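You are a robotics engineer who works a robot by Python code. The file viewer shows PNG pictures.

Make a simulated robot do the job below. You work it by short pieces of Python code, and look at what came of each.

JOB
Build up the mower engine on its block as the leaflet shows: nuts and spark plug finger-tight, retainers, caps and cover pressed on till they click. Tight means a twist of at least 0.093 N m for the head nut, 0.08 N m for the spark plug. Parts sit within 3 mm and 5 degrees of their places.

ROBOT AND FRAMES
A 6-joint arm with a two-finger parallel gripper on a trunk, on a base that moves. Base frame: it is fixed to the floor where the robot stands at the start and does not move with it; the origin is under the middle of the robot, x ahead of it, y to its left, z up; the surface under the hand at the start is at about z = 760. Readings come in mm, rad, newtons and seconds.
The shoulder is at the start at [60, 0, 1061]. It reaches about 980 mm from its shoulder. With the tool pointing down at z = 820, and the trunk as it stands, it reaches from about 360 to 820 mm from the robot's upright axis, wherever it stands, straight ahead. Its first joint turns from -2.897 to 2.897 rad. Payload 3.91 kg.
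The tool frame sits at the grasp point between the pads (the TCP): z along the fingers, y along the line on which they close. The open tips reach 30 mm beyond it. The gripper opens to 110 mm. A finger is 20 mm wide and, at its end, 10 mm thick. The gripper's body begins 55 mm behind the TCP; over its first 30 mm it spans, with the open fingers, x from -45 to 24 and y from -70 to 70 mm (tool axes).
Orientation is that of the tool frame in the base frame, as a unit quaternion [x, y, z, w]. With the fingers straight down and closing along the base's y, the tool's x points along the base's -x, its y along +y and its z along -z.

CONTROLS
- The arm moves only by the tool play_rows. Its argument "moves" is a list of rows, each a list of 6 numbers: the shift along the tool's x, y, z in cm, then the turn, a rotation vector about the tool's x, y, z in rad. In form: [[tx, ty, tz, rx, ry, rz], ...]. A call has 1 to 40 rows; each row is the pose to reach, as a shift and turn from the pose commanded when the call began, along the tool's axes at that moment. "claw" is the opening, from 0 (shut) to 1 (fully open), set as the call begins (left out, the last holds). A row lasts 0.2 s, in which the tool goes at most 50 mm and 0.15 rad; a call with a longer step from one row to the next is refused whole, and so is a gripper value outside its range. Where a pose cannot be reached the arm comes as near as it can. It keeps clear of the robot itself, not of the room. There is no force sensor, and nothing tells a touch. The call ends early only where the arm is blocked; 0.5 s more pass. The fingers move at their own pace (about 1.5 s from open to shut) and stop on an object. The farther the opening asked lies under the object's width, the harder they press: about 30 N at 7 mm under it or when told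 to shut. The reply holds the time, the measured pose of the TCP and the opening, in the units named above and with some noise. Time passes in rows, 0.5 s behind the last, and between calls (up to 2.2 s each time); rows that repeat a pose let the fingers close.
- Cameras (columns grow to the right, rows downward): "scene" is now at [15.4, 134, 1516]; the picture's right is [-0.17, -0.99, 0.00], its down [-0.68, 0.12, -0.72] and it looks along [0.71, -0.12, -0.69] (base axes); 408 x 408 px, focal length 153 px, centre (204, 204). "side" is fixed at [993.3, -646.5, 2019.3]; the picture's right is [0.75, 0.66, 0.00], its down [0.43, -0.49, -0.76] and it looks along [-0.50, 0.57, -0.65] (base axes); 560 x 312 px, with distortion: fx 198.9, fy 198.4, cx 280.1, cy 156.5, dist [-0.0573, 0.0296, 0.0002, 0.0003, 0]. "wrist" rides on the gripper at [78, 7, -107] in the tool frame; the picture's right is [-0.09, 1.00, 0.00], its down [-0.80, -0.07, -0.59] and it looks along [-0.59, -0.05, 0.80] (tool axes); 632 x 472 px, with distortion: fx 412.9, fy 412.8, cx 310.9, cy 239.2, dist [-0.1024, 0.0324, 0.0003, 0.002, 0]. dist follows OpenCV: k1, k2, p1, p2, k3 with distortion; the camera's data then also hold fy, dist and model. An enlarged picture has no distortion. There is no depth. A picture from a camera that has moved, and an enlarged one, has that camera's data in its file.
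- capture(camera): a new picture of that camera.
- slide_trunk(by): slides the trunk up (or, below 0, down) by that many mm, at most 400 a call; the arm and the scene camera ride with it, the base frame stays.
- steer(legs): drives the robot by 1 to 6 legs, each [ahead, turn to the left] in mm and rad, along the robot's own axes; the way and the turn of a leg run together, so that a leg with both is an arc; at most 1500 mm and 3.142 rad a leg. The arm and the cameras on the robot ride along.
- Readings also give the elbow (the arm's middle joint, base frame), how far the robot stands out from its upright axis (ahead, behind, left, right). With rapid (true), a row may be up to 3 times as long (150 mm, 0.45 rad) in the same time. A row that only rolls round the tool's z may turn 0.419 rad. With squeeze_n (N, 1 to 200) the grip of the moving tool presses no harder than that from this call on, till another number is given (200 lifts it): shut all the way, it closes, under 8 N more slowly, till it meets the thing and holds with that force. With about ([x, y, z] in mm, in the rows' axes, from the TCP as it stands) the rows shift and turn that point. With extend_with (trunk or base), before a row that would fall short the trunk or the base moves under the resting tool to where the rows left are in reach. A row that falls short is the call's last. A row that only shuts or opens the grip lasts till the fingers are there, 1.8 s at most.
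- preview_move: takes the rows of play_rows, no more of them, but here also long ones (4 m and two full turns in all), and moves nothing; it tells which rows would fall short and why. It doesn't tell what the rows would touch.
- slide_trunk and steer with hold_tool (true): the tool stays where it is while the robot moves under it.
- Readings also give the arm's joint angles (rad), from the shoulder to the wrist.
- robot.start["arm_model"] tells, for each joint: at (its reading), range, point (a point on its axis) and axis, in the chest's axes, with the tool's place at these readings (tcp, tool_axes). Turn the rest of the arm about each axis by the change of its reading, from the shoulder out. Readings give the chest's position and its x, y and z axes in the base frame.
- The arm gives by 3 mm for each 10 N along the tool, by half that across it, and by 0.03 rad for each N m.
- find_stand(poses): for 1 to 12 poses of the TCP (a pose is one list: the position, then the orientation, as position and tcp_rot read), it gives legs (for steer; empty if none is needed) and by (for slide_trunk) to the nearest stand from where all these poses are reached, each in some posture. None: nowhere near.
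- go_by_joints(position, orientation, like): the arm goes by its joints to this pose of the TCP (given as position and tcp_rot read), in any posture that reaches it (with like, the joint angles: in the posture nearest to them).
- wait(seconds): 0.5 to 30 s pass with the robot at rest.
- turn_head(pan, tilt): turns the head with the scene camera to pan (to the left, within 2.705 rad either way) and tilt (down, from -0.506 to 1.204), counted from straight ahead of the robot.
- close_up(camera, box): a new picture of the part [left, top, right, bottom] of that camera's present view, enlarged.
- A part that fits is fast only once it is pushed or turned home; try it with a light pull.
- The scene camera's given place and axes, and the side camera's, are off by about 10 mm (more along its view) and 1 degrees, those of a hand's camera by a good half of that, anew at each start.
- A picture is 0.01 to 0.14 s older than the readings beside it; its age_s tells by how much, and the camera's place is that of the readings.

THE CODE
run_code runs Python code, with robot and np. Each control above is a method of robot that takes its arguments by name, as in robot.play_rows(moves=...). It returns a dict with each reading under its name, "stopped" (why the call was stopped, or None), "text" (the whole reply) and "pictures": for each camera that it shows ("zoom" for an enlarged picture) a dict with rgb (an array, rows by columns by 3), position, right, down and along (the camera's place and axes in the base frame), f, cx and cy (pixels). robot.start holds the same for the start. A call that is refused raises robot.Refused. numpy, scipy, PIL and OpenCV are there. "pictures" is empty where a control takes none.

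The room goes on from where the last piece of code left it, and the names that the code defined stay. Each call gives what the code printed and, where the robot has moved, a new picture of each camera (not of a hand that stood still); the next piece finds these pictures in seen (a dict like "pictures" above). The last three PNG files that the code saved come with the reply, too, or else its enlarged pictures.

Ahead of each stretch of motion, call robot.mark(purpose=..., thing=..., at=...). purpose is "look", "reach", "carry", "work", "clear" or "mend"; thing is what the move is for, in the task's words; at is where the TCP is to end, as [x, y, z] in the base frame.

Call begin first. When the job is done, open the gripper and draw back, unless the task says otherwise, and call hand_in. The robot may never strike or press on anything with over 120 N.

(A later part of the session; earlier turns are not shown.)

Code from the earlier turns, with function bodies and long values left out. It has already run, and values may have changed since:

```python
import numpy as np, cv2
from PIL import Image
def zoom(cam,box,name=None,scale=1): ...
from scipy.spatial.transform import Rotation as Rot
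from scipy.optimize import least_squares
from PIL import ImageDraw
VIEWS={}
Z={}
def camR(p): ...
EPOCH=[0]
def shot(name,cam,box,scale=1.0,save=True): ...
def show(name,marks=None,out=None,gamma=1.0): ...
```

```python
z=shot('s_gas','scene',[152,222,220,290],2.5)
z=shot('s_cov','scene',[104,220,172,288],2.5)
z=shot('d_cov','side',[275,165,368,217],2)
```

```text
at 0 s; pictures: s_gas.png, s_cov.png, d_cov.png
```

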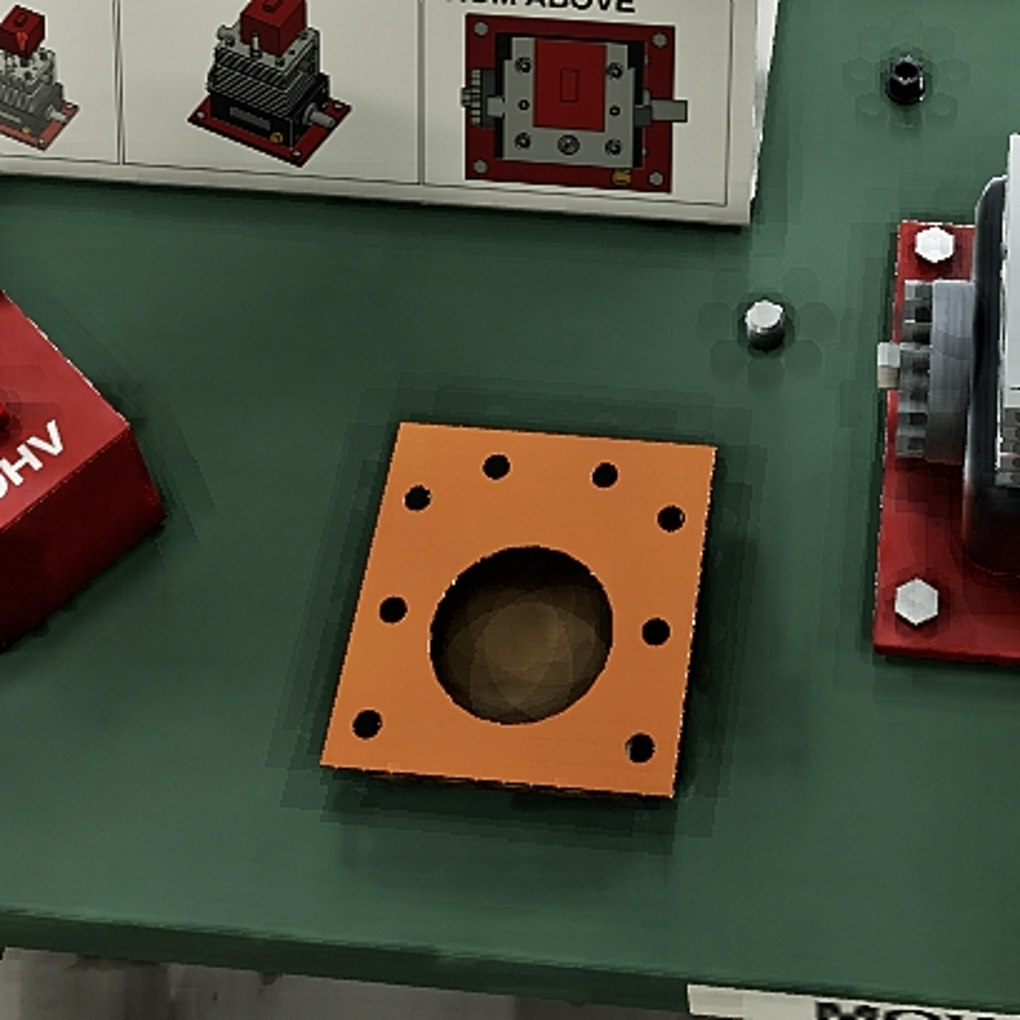

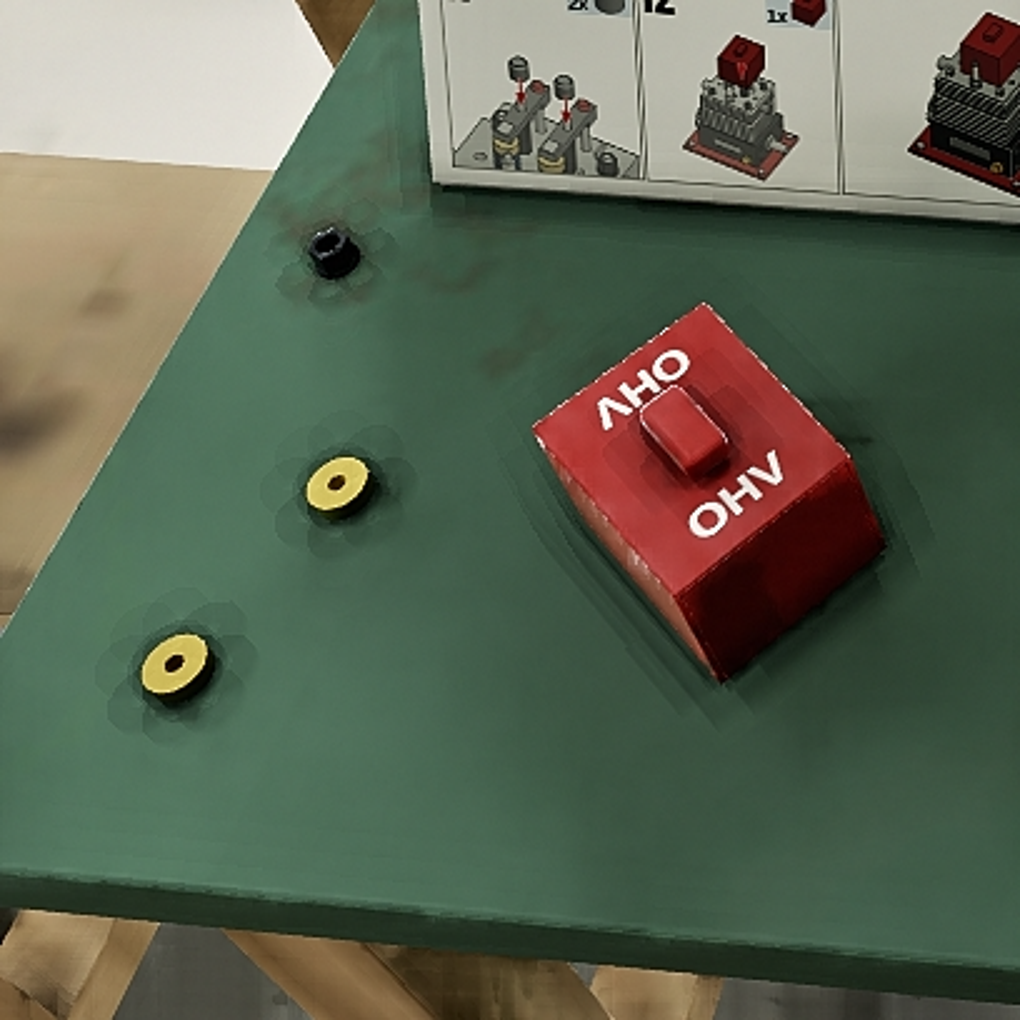

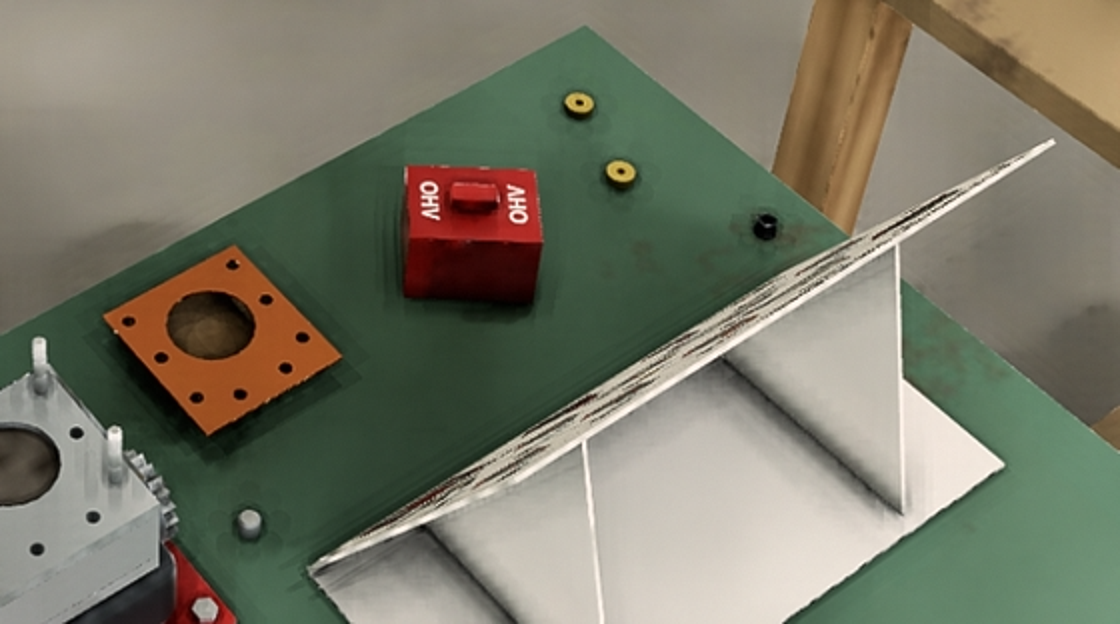

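```python
OBS={}  # (vid,pt)->(xn,yn,sigma)
def refine(name,u,v,mode='dark',rad=14,ch=None):
    z=Z[name]; s=z['scale']; a=z['rgb'].astype(float)
    g=a.mean(2) if ch is None else a@np.array(ch,float)
    if mode=='bright': g=-g
    U,V=u/s,v/s; r=rad/s
    x0=int(max(0,U-r*1.6)); x1=int(min(g.shape[1],U+r*1.6+1)); y0=int(max(0,V-r*1.6)); y1=int(min(g.shape[0],V+r*1.6+1))
    k=4
    w=cv2.resize(g[y0:y1,x0:x1],None,fx=k,fy=k,interpolation=cv2.INTER_CUBIC)
    yy,xx=np.mgrid[:w.shape[0],:w.shape[1]]; X=x0+(xx+.5)/k; Y=y0+(yy+.5)/k
    d=np.hypot(X-U,Y-V)
    fg=np.median(w[d<max(r*0.35,0.8)]); bg=np.median(w[(d>r*1.15)&(d<r*1.55)])
    m=(w<(fg+bg)/2).astype(np.uint8)
    n,lab=cv2.connectedComponents(m)
    c=lab[d<max(r*0.35,0.8)]; c=c[c>0]
    if len(c)==0: return u,v,0
    mm=(lab==np.bincount(c).argmax()).astype(np.uint8)
    cs,_=cv2.findContours(mm,cv2.RETR_EXTERNAL,cv2.CHAIN_APPROX_NONE)
    mm=np.zeros_like(mm); cv2.drawContours(mm,cs,-1,1,-1); mm=mm>0
    return X[mm].mean()*s,Y[mm].mean()*s,np.sqrt(mm.sum()/np.pi)/k*s
def add(name,pts,mode=None,rad=14,sig=None,ch=None,quiet=False):
    z=Z[name]; s=z['scale']; out={}
    for k,(u,v) in pts.items():
        sg=sig or (1.5 if mode is None else 0.6)
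        if mode:
            u2,v2,rr=refine(name,u,v,mode,rad,ch)
            if np.hypot(u2-u,v2-v)>max(4,rad*0.35):
                print('refine far',name,k,round(u2-u,1),round(v2-v,1),round(rr,1)); sg=2.0
            else: u,v=u2,v2
        OBS[(z['vid'],k)]=((u/s-z['cx'])/z['f'],(v/s-z['cy'])/z['fy'],sg/s/z['f'])
        out[k]=(u,v)
    return out
add('s_blk',dict(bDL=(273,412),bDR=(552,431),bPL=(348,282),bPR=(462,289)),'dark',13)
add('s_blk',dict(bSFL=(284,225),bSFR=(564,241),bSNL=(284,431),bSNR=(590,454),bCFL=(237,242),bCNL=(232,555),bCNR=(607,581),boltNL=(121,781),boltNR=(641,824),boltFL=(139,425),cap1=(720,196),nutA=(110,250),nutB=(290,192)))
add('d_blk',dict(bDL=(494,231),bDR=(367,302),bPL=(511,315),bPR=(456,348)),'dark',7)
add('d_blk',dict(bSFL=(533,229),bSFR=(401,303),bSNL=(457,140),bSNR=(328,209),bCFL=(578,306),bCFR=(413,396),boltNR=(262,378),boltFR=(383,554),boltFL=(623,407),cap2=(667,316),nutA=(728,495)))
add('w_blk',dict(bDR=(646,307),bPL=(769,612)),'dark',24)
add('w_blk',dict(bSFR=(654,579),bSNR=(910,137),bCFR=(432,614),bCFL=(879,696),bCNR=(742,2),boltFR=(138,456)))
# head: named by where the features go on the block (head lies turned 180 deg)
add('s_head',dict(hSNR=(169,265),hSNL=(360,275),hDR=(170,322),hDL=(367,333),hSFR=(171,384),hSFL=(373,397),hPR=(230,411),hPL=(318,416)),'dark',10)
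add('s_head',dict(hPlug=(264,270)),'dark',14)
add('s_head',dict(hCFR=(144,430),hCFL=(407,444),spr1=(650,411),dow1=(839,685),dow2=(944,693)))
add('d_head',dict(hSNR=(581,302),hSNL=(450,401),hDR=(535,242),hDL=(404,338),hSFR=(489,182),hSFL=(359,273),hPR=(436,187),hPL=(381,226)),'dark',9)
add('d_head',dict(hPlug=(516,351)),'dark',14)
add('d_head',dict(hCFR=(473,131),hCFL=(310,244),spr1=(176,423),spr2=(261,52),cap1=(159,248),nutB=(404,60),hRL=(417,223),hRR=(475,179)))
add('w_head',dict(hSNL=(256,567),hDL=(311,432),hSFR=(791,339),hSFL=(373,278),hPR=(700,267),hPL=(518,240)),'dark',22)
add('w_head',dict(hCFR=(906,238),hCFL=(361,155),hRL=(534,534),hRR=(724,560),hVL=(458,580),hVR=(640,605)))
add('s_rack',dict(rod1=(622,383),rod2=(745,395),plug=(809,488),rk1=(244,520),rk2=(470,498),rk3=(494,572),rk4=(720,587)))
add('d_rack',dict(rod1=(480,370),rod2=(411,409),plug=(358,489),dow1=(617,367),dow2=(560,404),rk1=(661,383),rk3=(515,394),rk4=(391,470),nutC=(400,298),rock1=(382,152),rock2=(307,194)))
add('w_rack',dict(rod1=(465,548),rod2=(254,506),plug=(102,378),dow1=(853,424),dow2=(687,395),rk1=(918,482),rk2=(592,465),rk3=(610,317),rk4=(248,254)))
add('s_gas',dict(gSNL=(367,724),gSNR=(640,748),gDL=(393,609),gDR=(656,631),gSFL=(417,498),gSFR=(671,518),gPL=(496,466),gPR=(604,475)),'dark',14)
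add('s_gas',dict(gCFL=(400,422),gCFR=(717,447),gCNL=(321,765),gCNR=(673,797),cap2=(765,316)))
add('d_cov',dict(gSNL=(233,264),gSNR=(128,321),gDL=(266,299),gDR=(161,357),gSFL=(302,337),gSFR=(197,398),gPL=(286,368),gPR=(240,394)),'dark',7)
add('d_cov',dict(gCFL=(342,356),gCFR=(207,435),gCNL=(235,245),gCNR=(103,316),ret1=(620,171),ret2=(579,102),nutD=(766,220),cv1=(543,241),cv2=(408,237),cv3=(405,166),cv4=(537,170)))
add('s_cov',dict(ret1=(337,483),ret2=(174,663),nutD=(329,243),cv1=(705,303),cv2=(851,456),cv3=(676,597),cv4=(533,428)))
def ray(vid,xn,yn,V=None):
    v=(V or VIEWS)[vid]; d=v['R']@np.array([xn,yn,1.]); return v['pos'],d/np.linalg.norm(d)
def tri(pt,V=None):
    A=np.zeros((3,3)); b=np.zeros(3); n=0
    for (vid,k),(x,y,s) in OBS.items():
        if k==pt:
            o,d=ray(vid,x,y,V); M=np.eye(3)-np.outer(d,d); A+=M; b+=M@o; n+=1
    return np.linalg.solve(A,b) if n>1 else None
names=sorted({k for _,k in OBS})
P0={k:tri(k) for k in names}; P0={k:v for k,v in P0.items() if v is not None}
planes=[['bDL','bDR','bPL','bPR','bCFL','bCFR','bCNR'],['hSNR','hSNL','hDR','hDL','hSFR','hSFL','hPR','hPL','hPlug'],[k for k in P0 if k[0]=='g'],['cv1','cv2','cv3','cv4'],['ret1','ret2'],['cap1','cap2'],['nutA','nutB','nutD'],['boltNR','boltFR','boltFL']]
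ks=list(P0); vids=list(VIEWS)
def unpack(x):
    V={}
    for i,v in enumerate(vids):
        V[v]=dict(pos=VIEWS[v]['pos']+x[6*i:6*i+3],R=Rot.from_rotvec(x[6*i+3:6*i+6]/1000).as_matrix()@VIEWS[v]['R'])
    return V,{k:x[6*len(vids)+3*i:6*len(vids)+3*i+3] for i,k in enumerate(ks)}
def res(x):
    V,P=unpack(x); r=[]
    for (vid,k),(a,b,s) in OBS.items():
        if k in P:
            q=V[vid]['R'].T@(P[k]-V[vid]['pos']); r+=[(q[0]/q[2]-a)/s,(q[1]/q[2]-b)/s]
    for i,v in enumerate(vids):
        w=0.55 if v[0]=='wrist' else 1
        r+=list(x[6*i:6*i+3]/(7*w))+list(x[6*i+3:6*i+6]/(12*w))
    for pl in planes:
        zs=np.array([P[k][2] for k in pl]); r+=list((zs-zs.mean())/0.3)
    return np.array(r)
x0=np.concatenate([np.zeros(6*len(vids))]+[P0[k] for k in ks])
so=least_squares(res,x0,loss='soft_l1')
V1,P1=unpack(so.x)
print(vids,so.x[:18].reshape(3,6), np.sqrt(np.mean(so.fun**2)))
for k in ks: print(k,P1[k])
```

```text
[('scene', 0), ('side', 0), ('wrist', 0)] [[  1.63   6.44   7.9   12.   -10.68   1.32]
 [-10.49   7.39   4.41  -7.79  20.07  -3.68]
 [  1.36  -4.67  -3.83   0.2   -6.55   1.  ]] 0.4083267564395966
bCFL [481.86 -18.12 913.46]
bCFR [ 452.65 -124.31  913.61]
bCNR [339.48 -93.72 913.51]
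bDL [414.06 -12.15 913.56]
bDR [391.55 -95.88 913.63]
bPL [458.98 -49.88 913.57]
bPR [449.33 -85.97 913.56]
bSFL [452.05 -22.28 958.46]
bSFR [ 429.53 -106.04  958.92]
bSNL [378.05  -2.19 958.85]
bSNR [355.31 -86.18 959.02]
boltFL [495.96   8.73 793.72]
boltFR [ 451.77 -155.29  793.77]
boltNR [ 316.83 -118.26  793.8 ]
cap1 [ 560.92 -248.86  793.89]
cap2 [476.87  76.47 793.92]
cv1 [512.53 346.26 842.19]
cv2 [442.69 293.5  842.22]
cv3 [402.72 346.34 842.16]
cv4 [472.89 399.22 842.13]
dow1 [ 478.24 -319.2   808.25]
dow2 [ 468.14 -357.17  807.52]
gCFL [451.42 209.57 803.92]
gCFR [422.57 102.32 803.87]
gCNL [337.39 239.99 803.88]
gCNR [308.48 133.45 803.87]
gDL [383.69 215.36 803.89]
gDR [361.09 131.71 803.9 ]
gPL [428.61 177.78 803.84]
gPR [418.87 141.5  803.81]
gSFL [421.66 205.19 803.87]
gSFR [399.18 121.43 803.82]
gSNL [347.49 225.11 803.88]
gSNR [324.98 141.27 803.88]
hCFL [ 625.85 -200.17  810.15]
hCFR [654.66 -93.77 810.02]
hDL [ 693.6  -206.18  810.11]
hDR [ 716.12 -122.61  810.16]
hPL [ 648.67 -168.57  810.15]
hPR [ 658.41 -132.44  810.1 ]
hPlug [ 741.06 -174.19  810.11]
hRL [ 676.33 -175.91  863.88]
hRR [ 685.44 -140.1   864.48]
hSFL [ 655.56 -195.91  810.15]
hSFR [ 678.09 -112.28  810.12]
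hSNL [ 729.72 -215.93  810.1 ]
hSNR [ 752.29 -132.24  810.09]
nutA [579.13   2.1  793.35]
nutB [595.2  -77.26 793.32]
nutD [601.41 505.6  793.36]
plug [ 436.04 -474.7   854.79]
ret1 [497.54 484.57 789.62]
ret2 [438.37 525.5  789.64]
rk1 [ 499.74 -304.71  794.1 ]
rk2 [ 479.36 -380.8   816.29]
rk3 [ 445.93 -371.83  815.13]
rk4 [ 424.71 -449.12  816.06]
rod1 [ 459.25 -395.88  902.88]
rod2 [ 447.03 -435.    902.66]
spr1 [ 630.33 -311.98  804.89]
at 0 s; pictures: none, as the robot has not moved
```

```python
z=shot('w_fl','wrist',[0,170,290,390],1.6)
z=shot('w_fr','wrist',[400,140,632,380],1.6)
z=shot('d_f','side',[205,170,275,210],2)
```

```text
at 0 s; pictures: w_fl.png, w_fr.png, d_f.png
```

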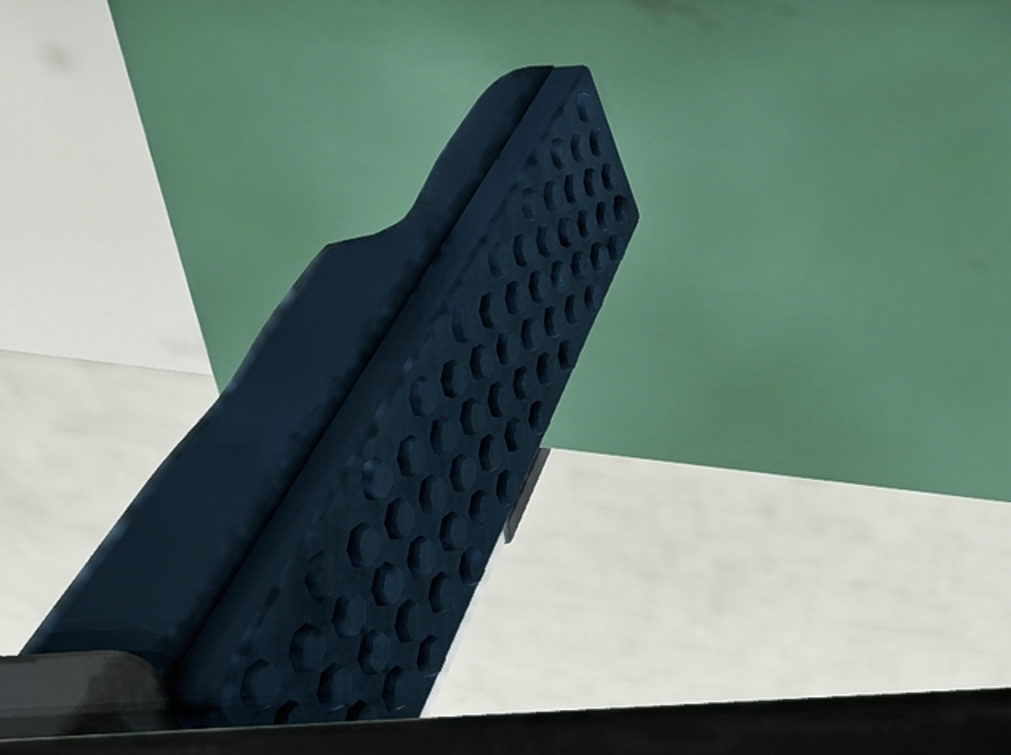

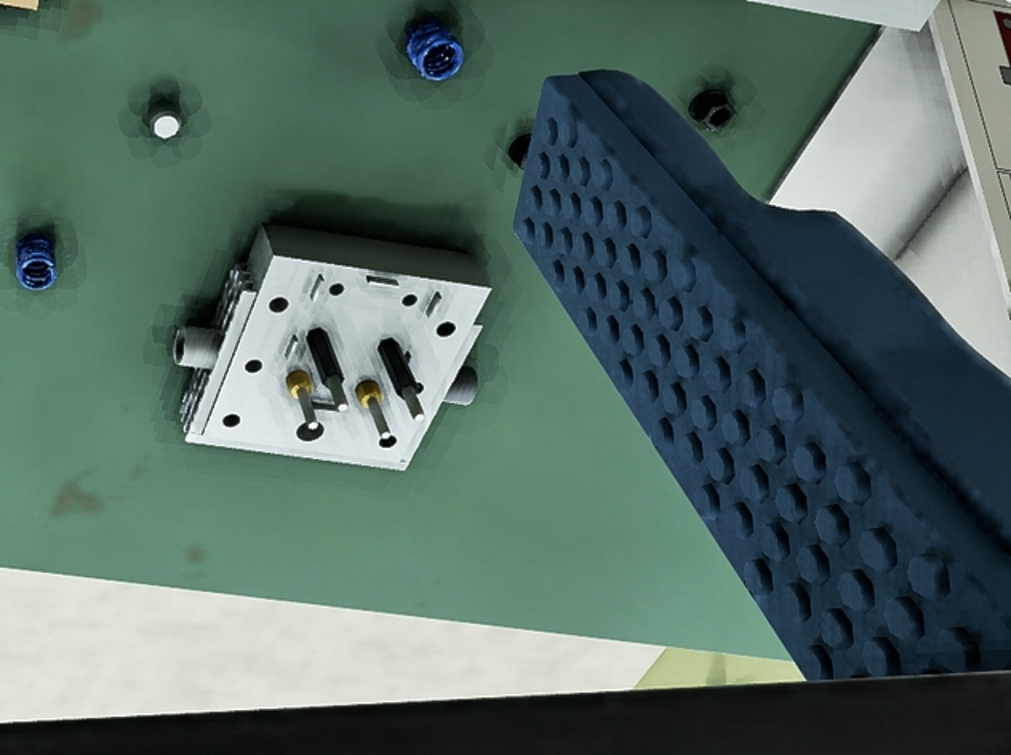

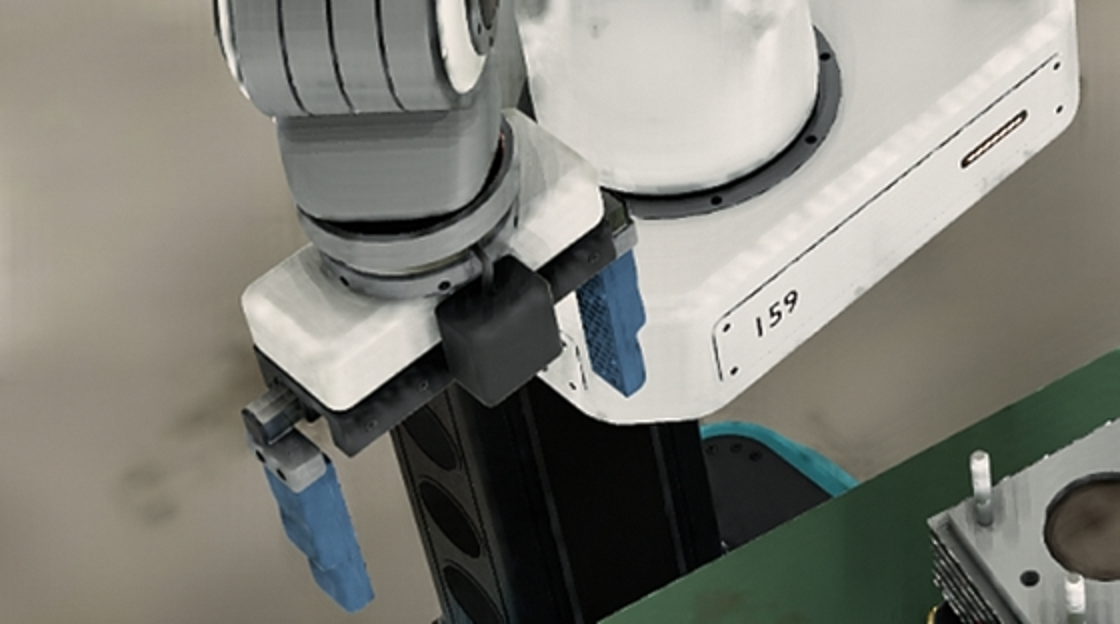

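```python
R0=np.array([[-1.,0,0],[0,1,0],[0,0,-1]])
pw=robot.start['pictures']['wrist']
Rc0=R0.T@camR(pw); print(np.round(Rc0,4).tolist())
tc0=np.array([78,6.9,-107.])
def nrm(name,u,v):
    z=Z[name]; s=z['scale']; return np.array([(u/s-z['cx'])/z['f'],(v/s-z['cy'])/z['fy'],1.])
for nm,pts,y in (('w_fl',[(588,67),(639,217),(424,715),(215,690),(543,448)],-55),('w_fr',[(546,77),(514,229),(806,679),(1000,580)],55)):
    for u,v in pts:
        d=Rc0@nrm(nm,u,v); t=(y-tc0[1])/d[1]; print(nm,u,v,tc0+t*d)
for nm,pts in (('w_fl',[(588,67),(553,66),(520,68),(480,100),(405,218),(330,245),(220,395),(25,650)]),('w_fr',[(546,77),(580,73),(625,72),(760,203),(835,212)])):
    for u,v in pts:
        d=Rc0@nrm(nm,u,v); t=(10-tc0[0])/d[0]; print(nm,u,v,tc0+t*d)
def Rdown(yaw):  # yaw: rotation about base z from the standard pose
    return Rot.from_euler('z',yaw).as_matrix()@R0
def quat(R): return Rot.from_matrix(R).as_quat().tolist()
for k,zz in (('dow1',830),('plug',850),('hDL',830),('hPlug',830),('ret2',815),('nutD',815),('bDL',950),('bSNR',1060),('gSNR',830),('bSNR',960)):
    p=P1[k].copy(); p[2]=zz
    try:
        r=robot.find_stand(poses=[p.tolist()+quat(Rdown(-0.265))]); print(k,p,r['text'])
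    except Exception as e: print(k,e)
```

```text
[[-0.0878, -0.801, -0.5921], [0.9961, -0.0707, -0.0522], [-0.0001, -0.5944, 0.8042]]
w_fl 588 67 [  8.57 -55.    26.47]
w_fl 639 217 [-12.33 -55.    26.16]
w_fl 424 715 [-13.66 -55.   -42.36]
w_fl 215 690 [  8.56 -55.   -55.32]
w_fl 543 448 [-13.66 -55.   -11.93]
w_fr 546 77 [23.96 55.   -3.6 ]
w_fr 514 229 [ 7.28 55.   -3.47]
w_fr 806 679 [  6.94  55.   -57.1 ]
w_fr 1000 580 [ 25.26  55.   -64.72]
w_fl 588 67 [ 10.   -53.73  23.72]
w_fl 553 66 [ 10.   -58.03  24.63]
w_fl 520 68 [ 10.   -61.88  24.77]
w_fl 480 100 [ 10.   -64.03  18.05]
w_fl 405 218 [ 10.   -63.2   -4.04]
w_fl 330 245 [ 10.   -68.9   -7.66]
w_fl 220 395 [ 10.   -68.66 -27.96]
w_fl 25 650 [ 10.   -68.95 -52.41]
w_fr 546 77 [10.   67.42 23.11]
w_fr 580 73 [10.   71.4  23.43]
w_fr 625 72 [10.   76.21 22.8 ]
w_fr 760 203 [10.   76.81 -6.09]
w_fr 835 212 [10.   82.45 -8.52]
dow1 [ 478.24 -319.2   830.  ] legs: []
by: 0.0
plug [ 436.04 -474.7   850.  ] legs: []
by: 0.0
hDL [ 693.6  -206.18  830.  ] legs: [[75.0, 0.0]]
by: 0.0
hPlug [ 741.06 -174.19  830.  ] legs: [[0.0, -0.785], [106.1, 0.0], [0.0, 0.785]]
by: 0.0
ret2 [438.37 525.5  815.  ] legs: [[75.0, 0.0]]
by: 0.0
nutD [601.41 505.6  815.  ] legs: [[0.0, 1.107], [167.7, 0.0], [0.0, -1.107]]
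by: 0.0
bDL [414.06 -12.15 950.  ] legs: []
by: 0.0
bSNR [ 355.31  -86.18 1060.  ] legs: []
by: 0.0
gSNR [324.98 141.27 830.  ] legs: []
by: 0.0
bSNR [355.31 -86.18 960.  ] legs: []
by: 0.0
at 0 s; pictures: scene, wrist, side
```

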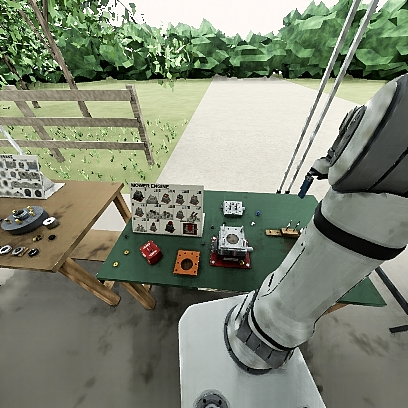

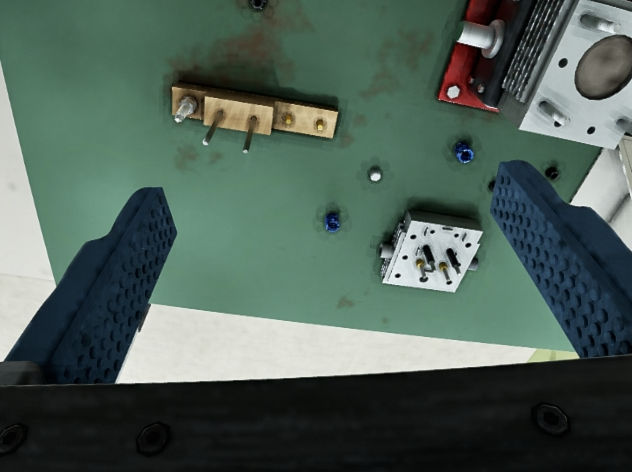

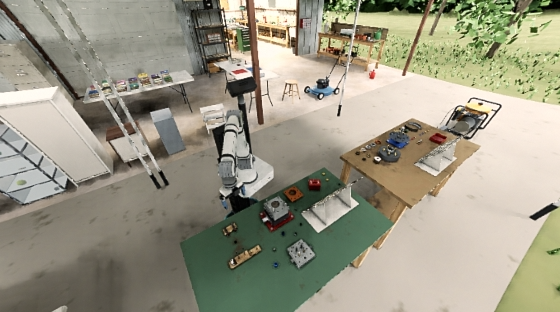

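```python
z=shot('s_f','scene',[285,155,353,223],2.5)
def tri2(obs,V):
    A=np.zeros((3,3)); b=np.zeros(3); L=[]
    for nm,u,v in obs:
        n=nrm(nm,u,v); o,d=ray(Z[nm]['vid'],n[0],n[1],V); M=np.eye(3)-np.outer(d,d); A+=M; b+=M@o; L.append((M,o))
    p=np.linalg.solve(A,b); return p,[round(float(np.linalg.norm(M@(p-o))),2) for M,o in L]
T0=np.array([364.8,-315.9,1188.8])
for o in ([('w_fl',639,217),('d_f',373,597)],[('w_fr',514,229),('d_f',611,386)],[('w_fr',514,229),('d_f',628,396)]):
    p,e=tri2(o,V1); print(R0.T@(p-T0),e)
def proj(name,p,V):
    z=Z[name]; v=V[z['vid']]; q=v['R'].T@(np.array(p)-v['pos']); s=z['scale']
    return ((q[0]/q[2]*z['f']+z['cx'])*s,(q[1]/q[2]*z['fy']+z['cy'])*s)
tips={f'{a},{b}':T0+R0@np.array([a,b,30]) for a in (-10,10) for b in (-55,55)}
show('d_f',{k:proj('d_f',p,V1) for k,p in tips.items()})
show('s_f',{k:proj('s_f',p,V1) for k,p in tips.items()})
```

```text
[ -3.27 -53.39  14.93] [0.4, 0.4]
[ 0.13 53.85  9.12] [0.1, 0.1]
[-3.89 56.91 14.78] [0.27, 0.27]
at 0 s; pictures: d_f.png, s_f.png
```

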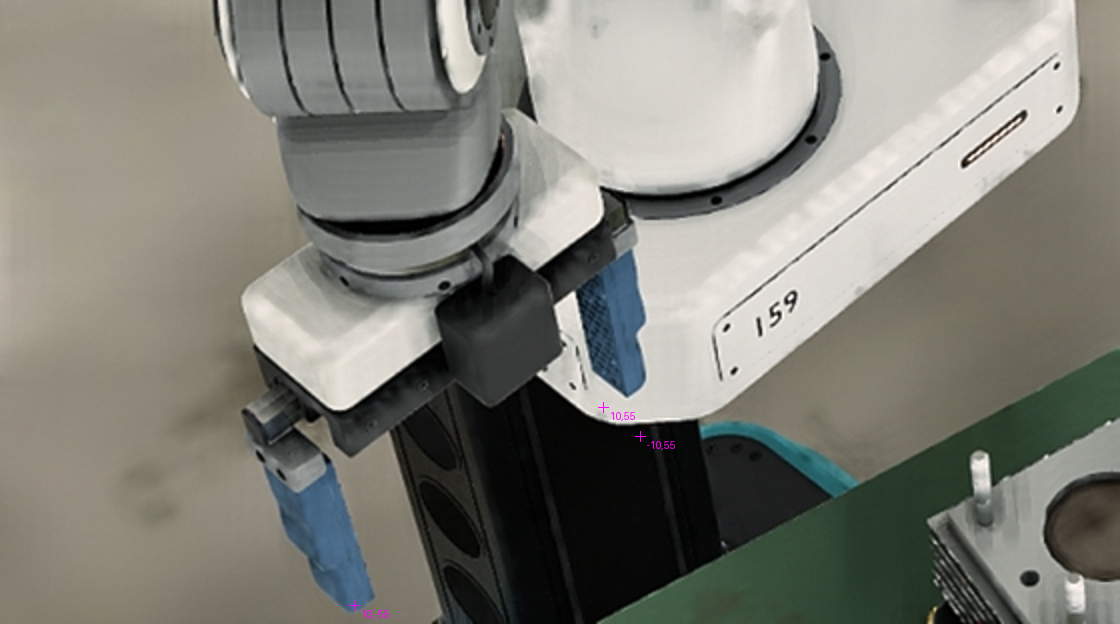

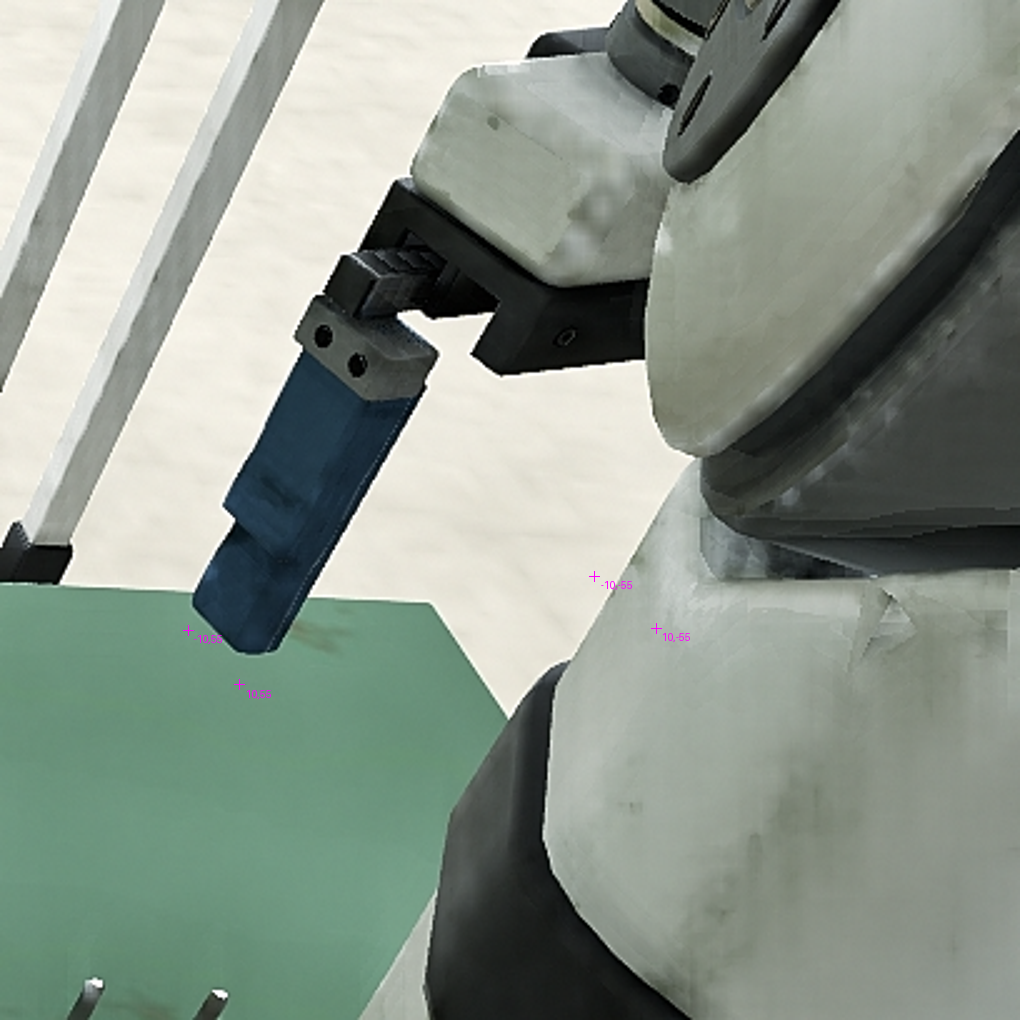

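```python
from scipy.spatial.transform import Slerp
from scipy.interpolate import CubicSpline
CMD=dict(p=np.array([364.8,-315.9,1188.8]),R=R0.copy(),yaw=0.0)
LOG={0:dict(pos=np.array(robot.start['position']),R=Rot.from_quat(robot.start['tcp_rot']).as_matrix(),cmd_p=CMD['p'].copy(),cmd_R=R0.copy(),width=110.2,q=np.array(robot.start['joint angles']),chest=np.array(robot.start['chest position']),campos=np.array(pw['position']),camR=camR(pw))}
D=np.pi/180
def yaw_of(R): return np.arctan2(-R[0,1],R[1,1])
def record(r,quiet=False):
    EPOCH[0]+=1
    Rm=Rot.from_quat(r['tcp_rot']).as_matrix()
    e=dict(pos=np.array(r['position']),R=Rm,cmd_p=CMD['p'].copy(),cmd_R=CMD['R'].copy(),width=r['width'],q=np.array(r['joint angles']),chest=np.array(r['chest position']),t=r['time_s'])
    w=r['pictures'].get('wrist') if r.get('pictures') else None
    if w is None: w=robot.capture(camera='wrist')['pictures']['wrist']
    e['campos']=np.array(w['position']); e['camR']=camR(w)
    LOG[EPOCH[0]]=e
    Rt=e['camR']@Rc0.T
    if not quiet:
        print('ep',EPOCH[0],'t',r['time_s'],'stopped',r['stopped'],'cmd',CMD['p'],'yaw %.1f'%(CMD['yaw']/D),'| read-cmd',e['pos']-CMD['p'],'rot mrad',1000*Rot.from_matrix(Rm@CMD['R'].T).as_rotvec(),'w',r['width'])
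        print('     cam-derived',e['campos']-Rt@tc0-CMD['p'],1000*Rot.from_matrix(Rt@CMD['R'].T).as_rotvec(),'q',e['q'],'chest',e['chest'])
    return e
def Rof(yaw,tilt=None):
    R=Rdown(yaw)
    return R if tilt is None else Rot.from_rotvec(tilt).as_matrix()@R
def rows_for(poses):
    out=[]
    for p,R in poses:
        out.append(list(CMD['R'].T@(p-CMD['p'])/10)+list(Rot.from_matrix(CMD['R'].T@R).as_rotvec()))
    return [[float(v) for v in r] for r in out]
CMD['tilt']=np.zeros(3)
def plan(wps,v=190.,w=0.62,acc=450.,blend=35.,vend=None,tilt=None):
    """wps: list of (xyz,yaw or None). Rounded corners, smooth speed. Returns list of (p,yaw,tilt) per 0.2 s row."""
    P=[CMD['p'].copy()]; Y=[CMD['yaw']]
    for p,y in wps: P.append(np.array(p,float)); Y.append(Y[-1] if y is None else y)
    S=v/w
    Q=np.array([list(p)+[y*S] for p,y in zip(P,Y)])
    pts=[Q[0]]
    for i in range(1,len(Q)-1):
        a,b,c=Q[i-1],Q[i],Q[i+1]
        la,lc=np.linalg.norm(b-a),np.linalg.norm(c-b)
        if la<1e-6 or lc<1e-6: pts.append(b); continue
        bl=blend[i-1] if hasattr(blend,'__len__') else blend
        ra,rc=min(bl,la*0.5),min(bl*2,lc*0.5)
        if la>lc: ra,rc=min(bl*2,la*0.5),min(bl,lc*0.5)
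        A=b+(a-b)/la*ra; C=b+(c-b)/lc*rc
        for t in np.linspace(0,1,15): pts.append((1-t)**2*A+2*t*(1-t)*b+t*t*C)
    pts.append(Q[-1]); pts=np.array(pts)
    dd=np.diff(pts,axis=0); seg=np.maximum(np.linalg.norm(dd[:,:3],axis=1),np.abs(dd[:,3]))
    s=np.concatenate([[0],np.cumsum(seg+1e-9)]); L=s[-1]
    vv=min(v,np.sqrt(L*acc)); ta=vv/acc; T=L/max(vv,1e-6)+ta
    n=max(1,int(np.ceil(T/0.2))); out=[]
    t1=CMD['tilt'] if tilt is None else np.array(tilt,float)
    for t in np.arange(1,n+1)/n*T:
        d=0.5*acc*t*t if t<ta else (L-0.5*acc*(T-t)**2 if t>T-ta else 0.5*acc*ta*ta+vv*(t-ta))
        q=np.array([np.interp(d,s,pts[:,j]) for j in range(4)])
        f=d/L if L>1e-6 else 1
        out.append((q[:3],q[3]/S,CMD['tilt']*(1-f)+t1*f))
    out[-1]=(P[-1],Y[-1],t1)
    return out
def run(path,claw=None,squeeze=None,hold=0,quiet=False,preview=True):
    path=list(path)+[path[-1]]*hold
    assert len(path)<=40,len(path)
    rows=rows_for([(p,Rof(y,t)) for p,y,t in path])
    kw=dict(moves=rows)
    if claw is not None: kw['claw']=float(claw)/110.
    if squeeze is not None: kw['squeeze_n']=float(squeeze)
    r=robot.play_rows(**kw)
    p,y,t=path[-1]; CMD.update(p=np.array(p,float),yaw=y,tilt=np.array(t),R=Rof(y,t))
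    record(r,quiet); LAST[0]=r
    if r['stopped']: print(r['text'])
    return r
LAST=[None]
def prev(path):
    return robot.preview_move(moves=rows_for([(p,Rof(y,t)) for p,y,t in path]))['text']
def mark(purpose,thing,at): robot.mark(purpose=purpose,thing=thing,at=[float(round(a,1)) for a in at])
pa=plan([([440,-320,1030],45*D)])
print(len(pa),prev(pa))
mark('reach','first dowel',[476,-319,820])
r=run(pa,claw=22)
print(r['text'])
```

```text
9 every row is in reach
ep 1 t 2.1 stopped None cmd [ 440. -320. 1030.] yaw 45.0 | read-cmd [-0.3  0.6  0.7] rot mrad [ 3.7   1.53 -1.36] w 22.3
     cam-derived [-0.91  0.16  0.02] [ 2.14  1.51 -2.43] q [ 0.7   0.36  0.    1.84  0.    0.94 -1.48] chest [   0.8   -0.9 1061.5]
time_s: 2.1
position: [439.7, -319.4, 1030.7]
tcp_rot: [-0.382, 0.924, 0.002, 0.0]
width: 22.3
joint angles: [0.7, 0.358, 0.0, 1.841, 0.0, 0.944, -1.484]
elbow: [192.0, -109.8, 1421.8]
joints allow a turn about the tool's z of: [4.363, -1.396]
trunk travel left (down, up): [-486.0, 124.0]
robot x, y, heading: [2.4, 0.7, 0.0]
stands out: [499.0, 260.0, 263.0, 394.0]
chest position: [0.8, -0.9, 1061.5]
chest axes: [[1.0, 0.0, -0.0003], [0.0, 1.0, 0.0], [0.0003, 0.0, 1.0]]
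head pan, tilt: [-0.173, 0.763]
at 2 s; pictures: scene, wrist, side
```

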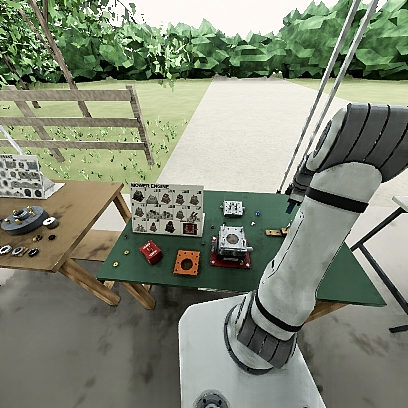

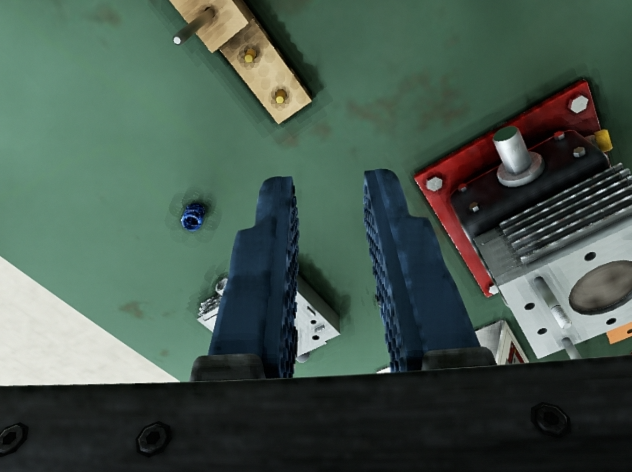

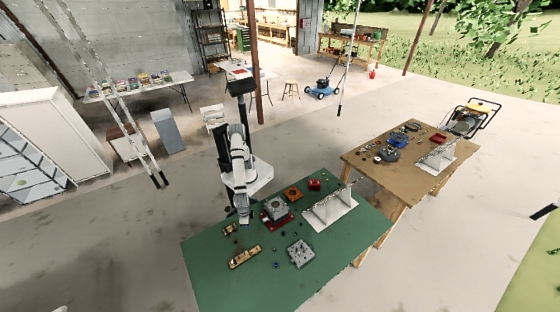

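```python
z=shot('w1a','wrist',[150,0,330,135],1.6)
z=shot('w1b','wrist',[400,70,632,380],2.2)
z=shot('w1c','wrist',[225,150,425,300],1.6)
```

```text
at 2 s; pictures: w1a.png, w1b.png, w1c.png
```

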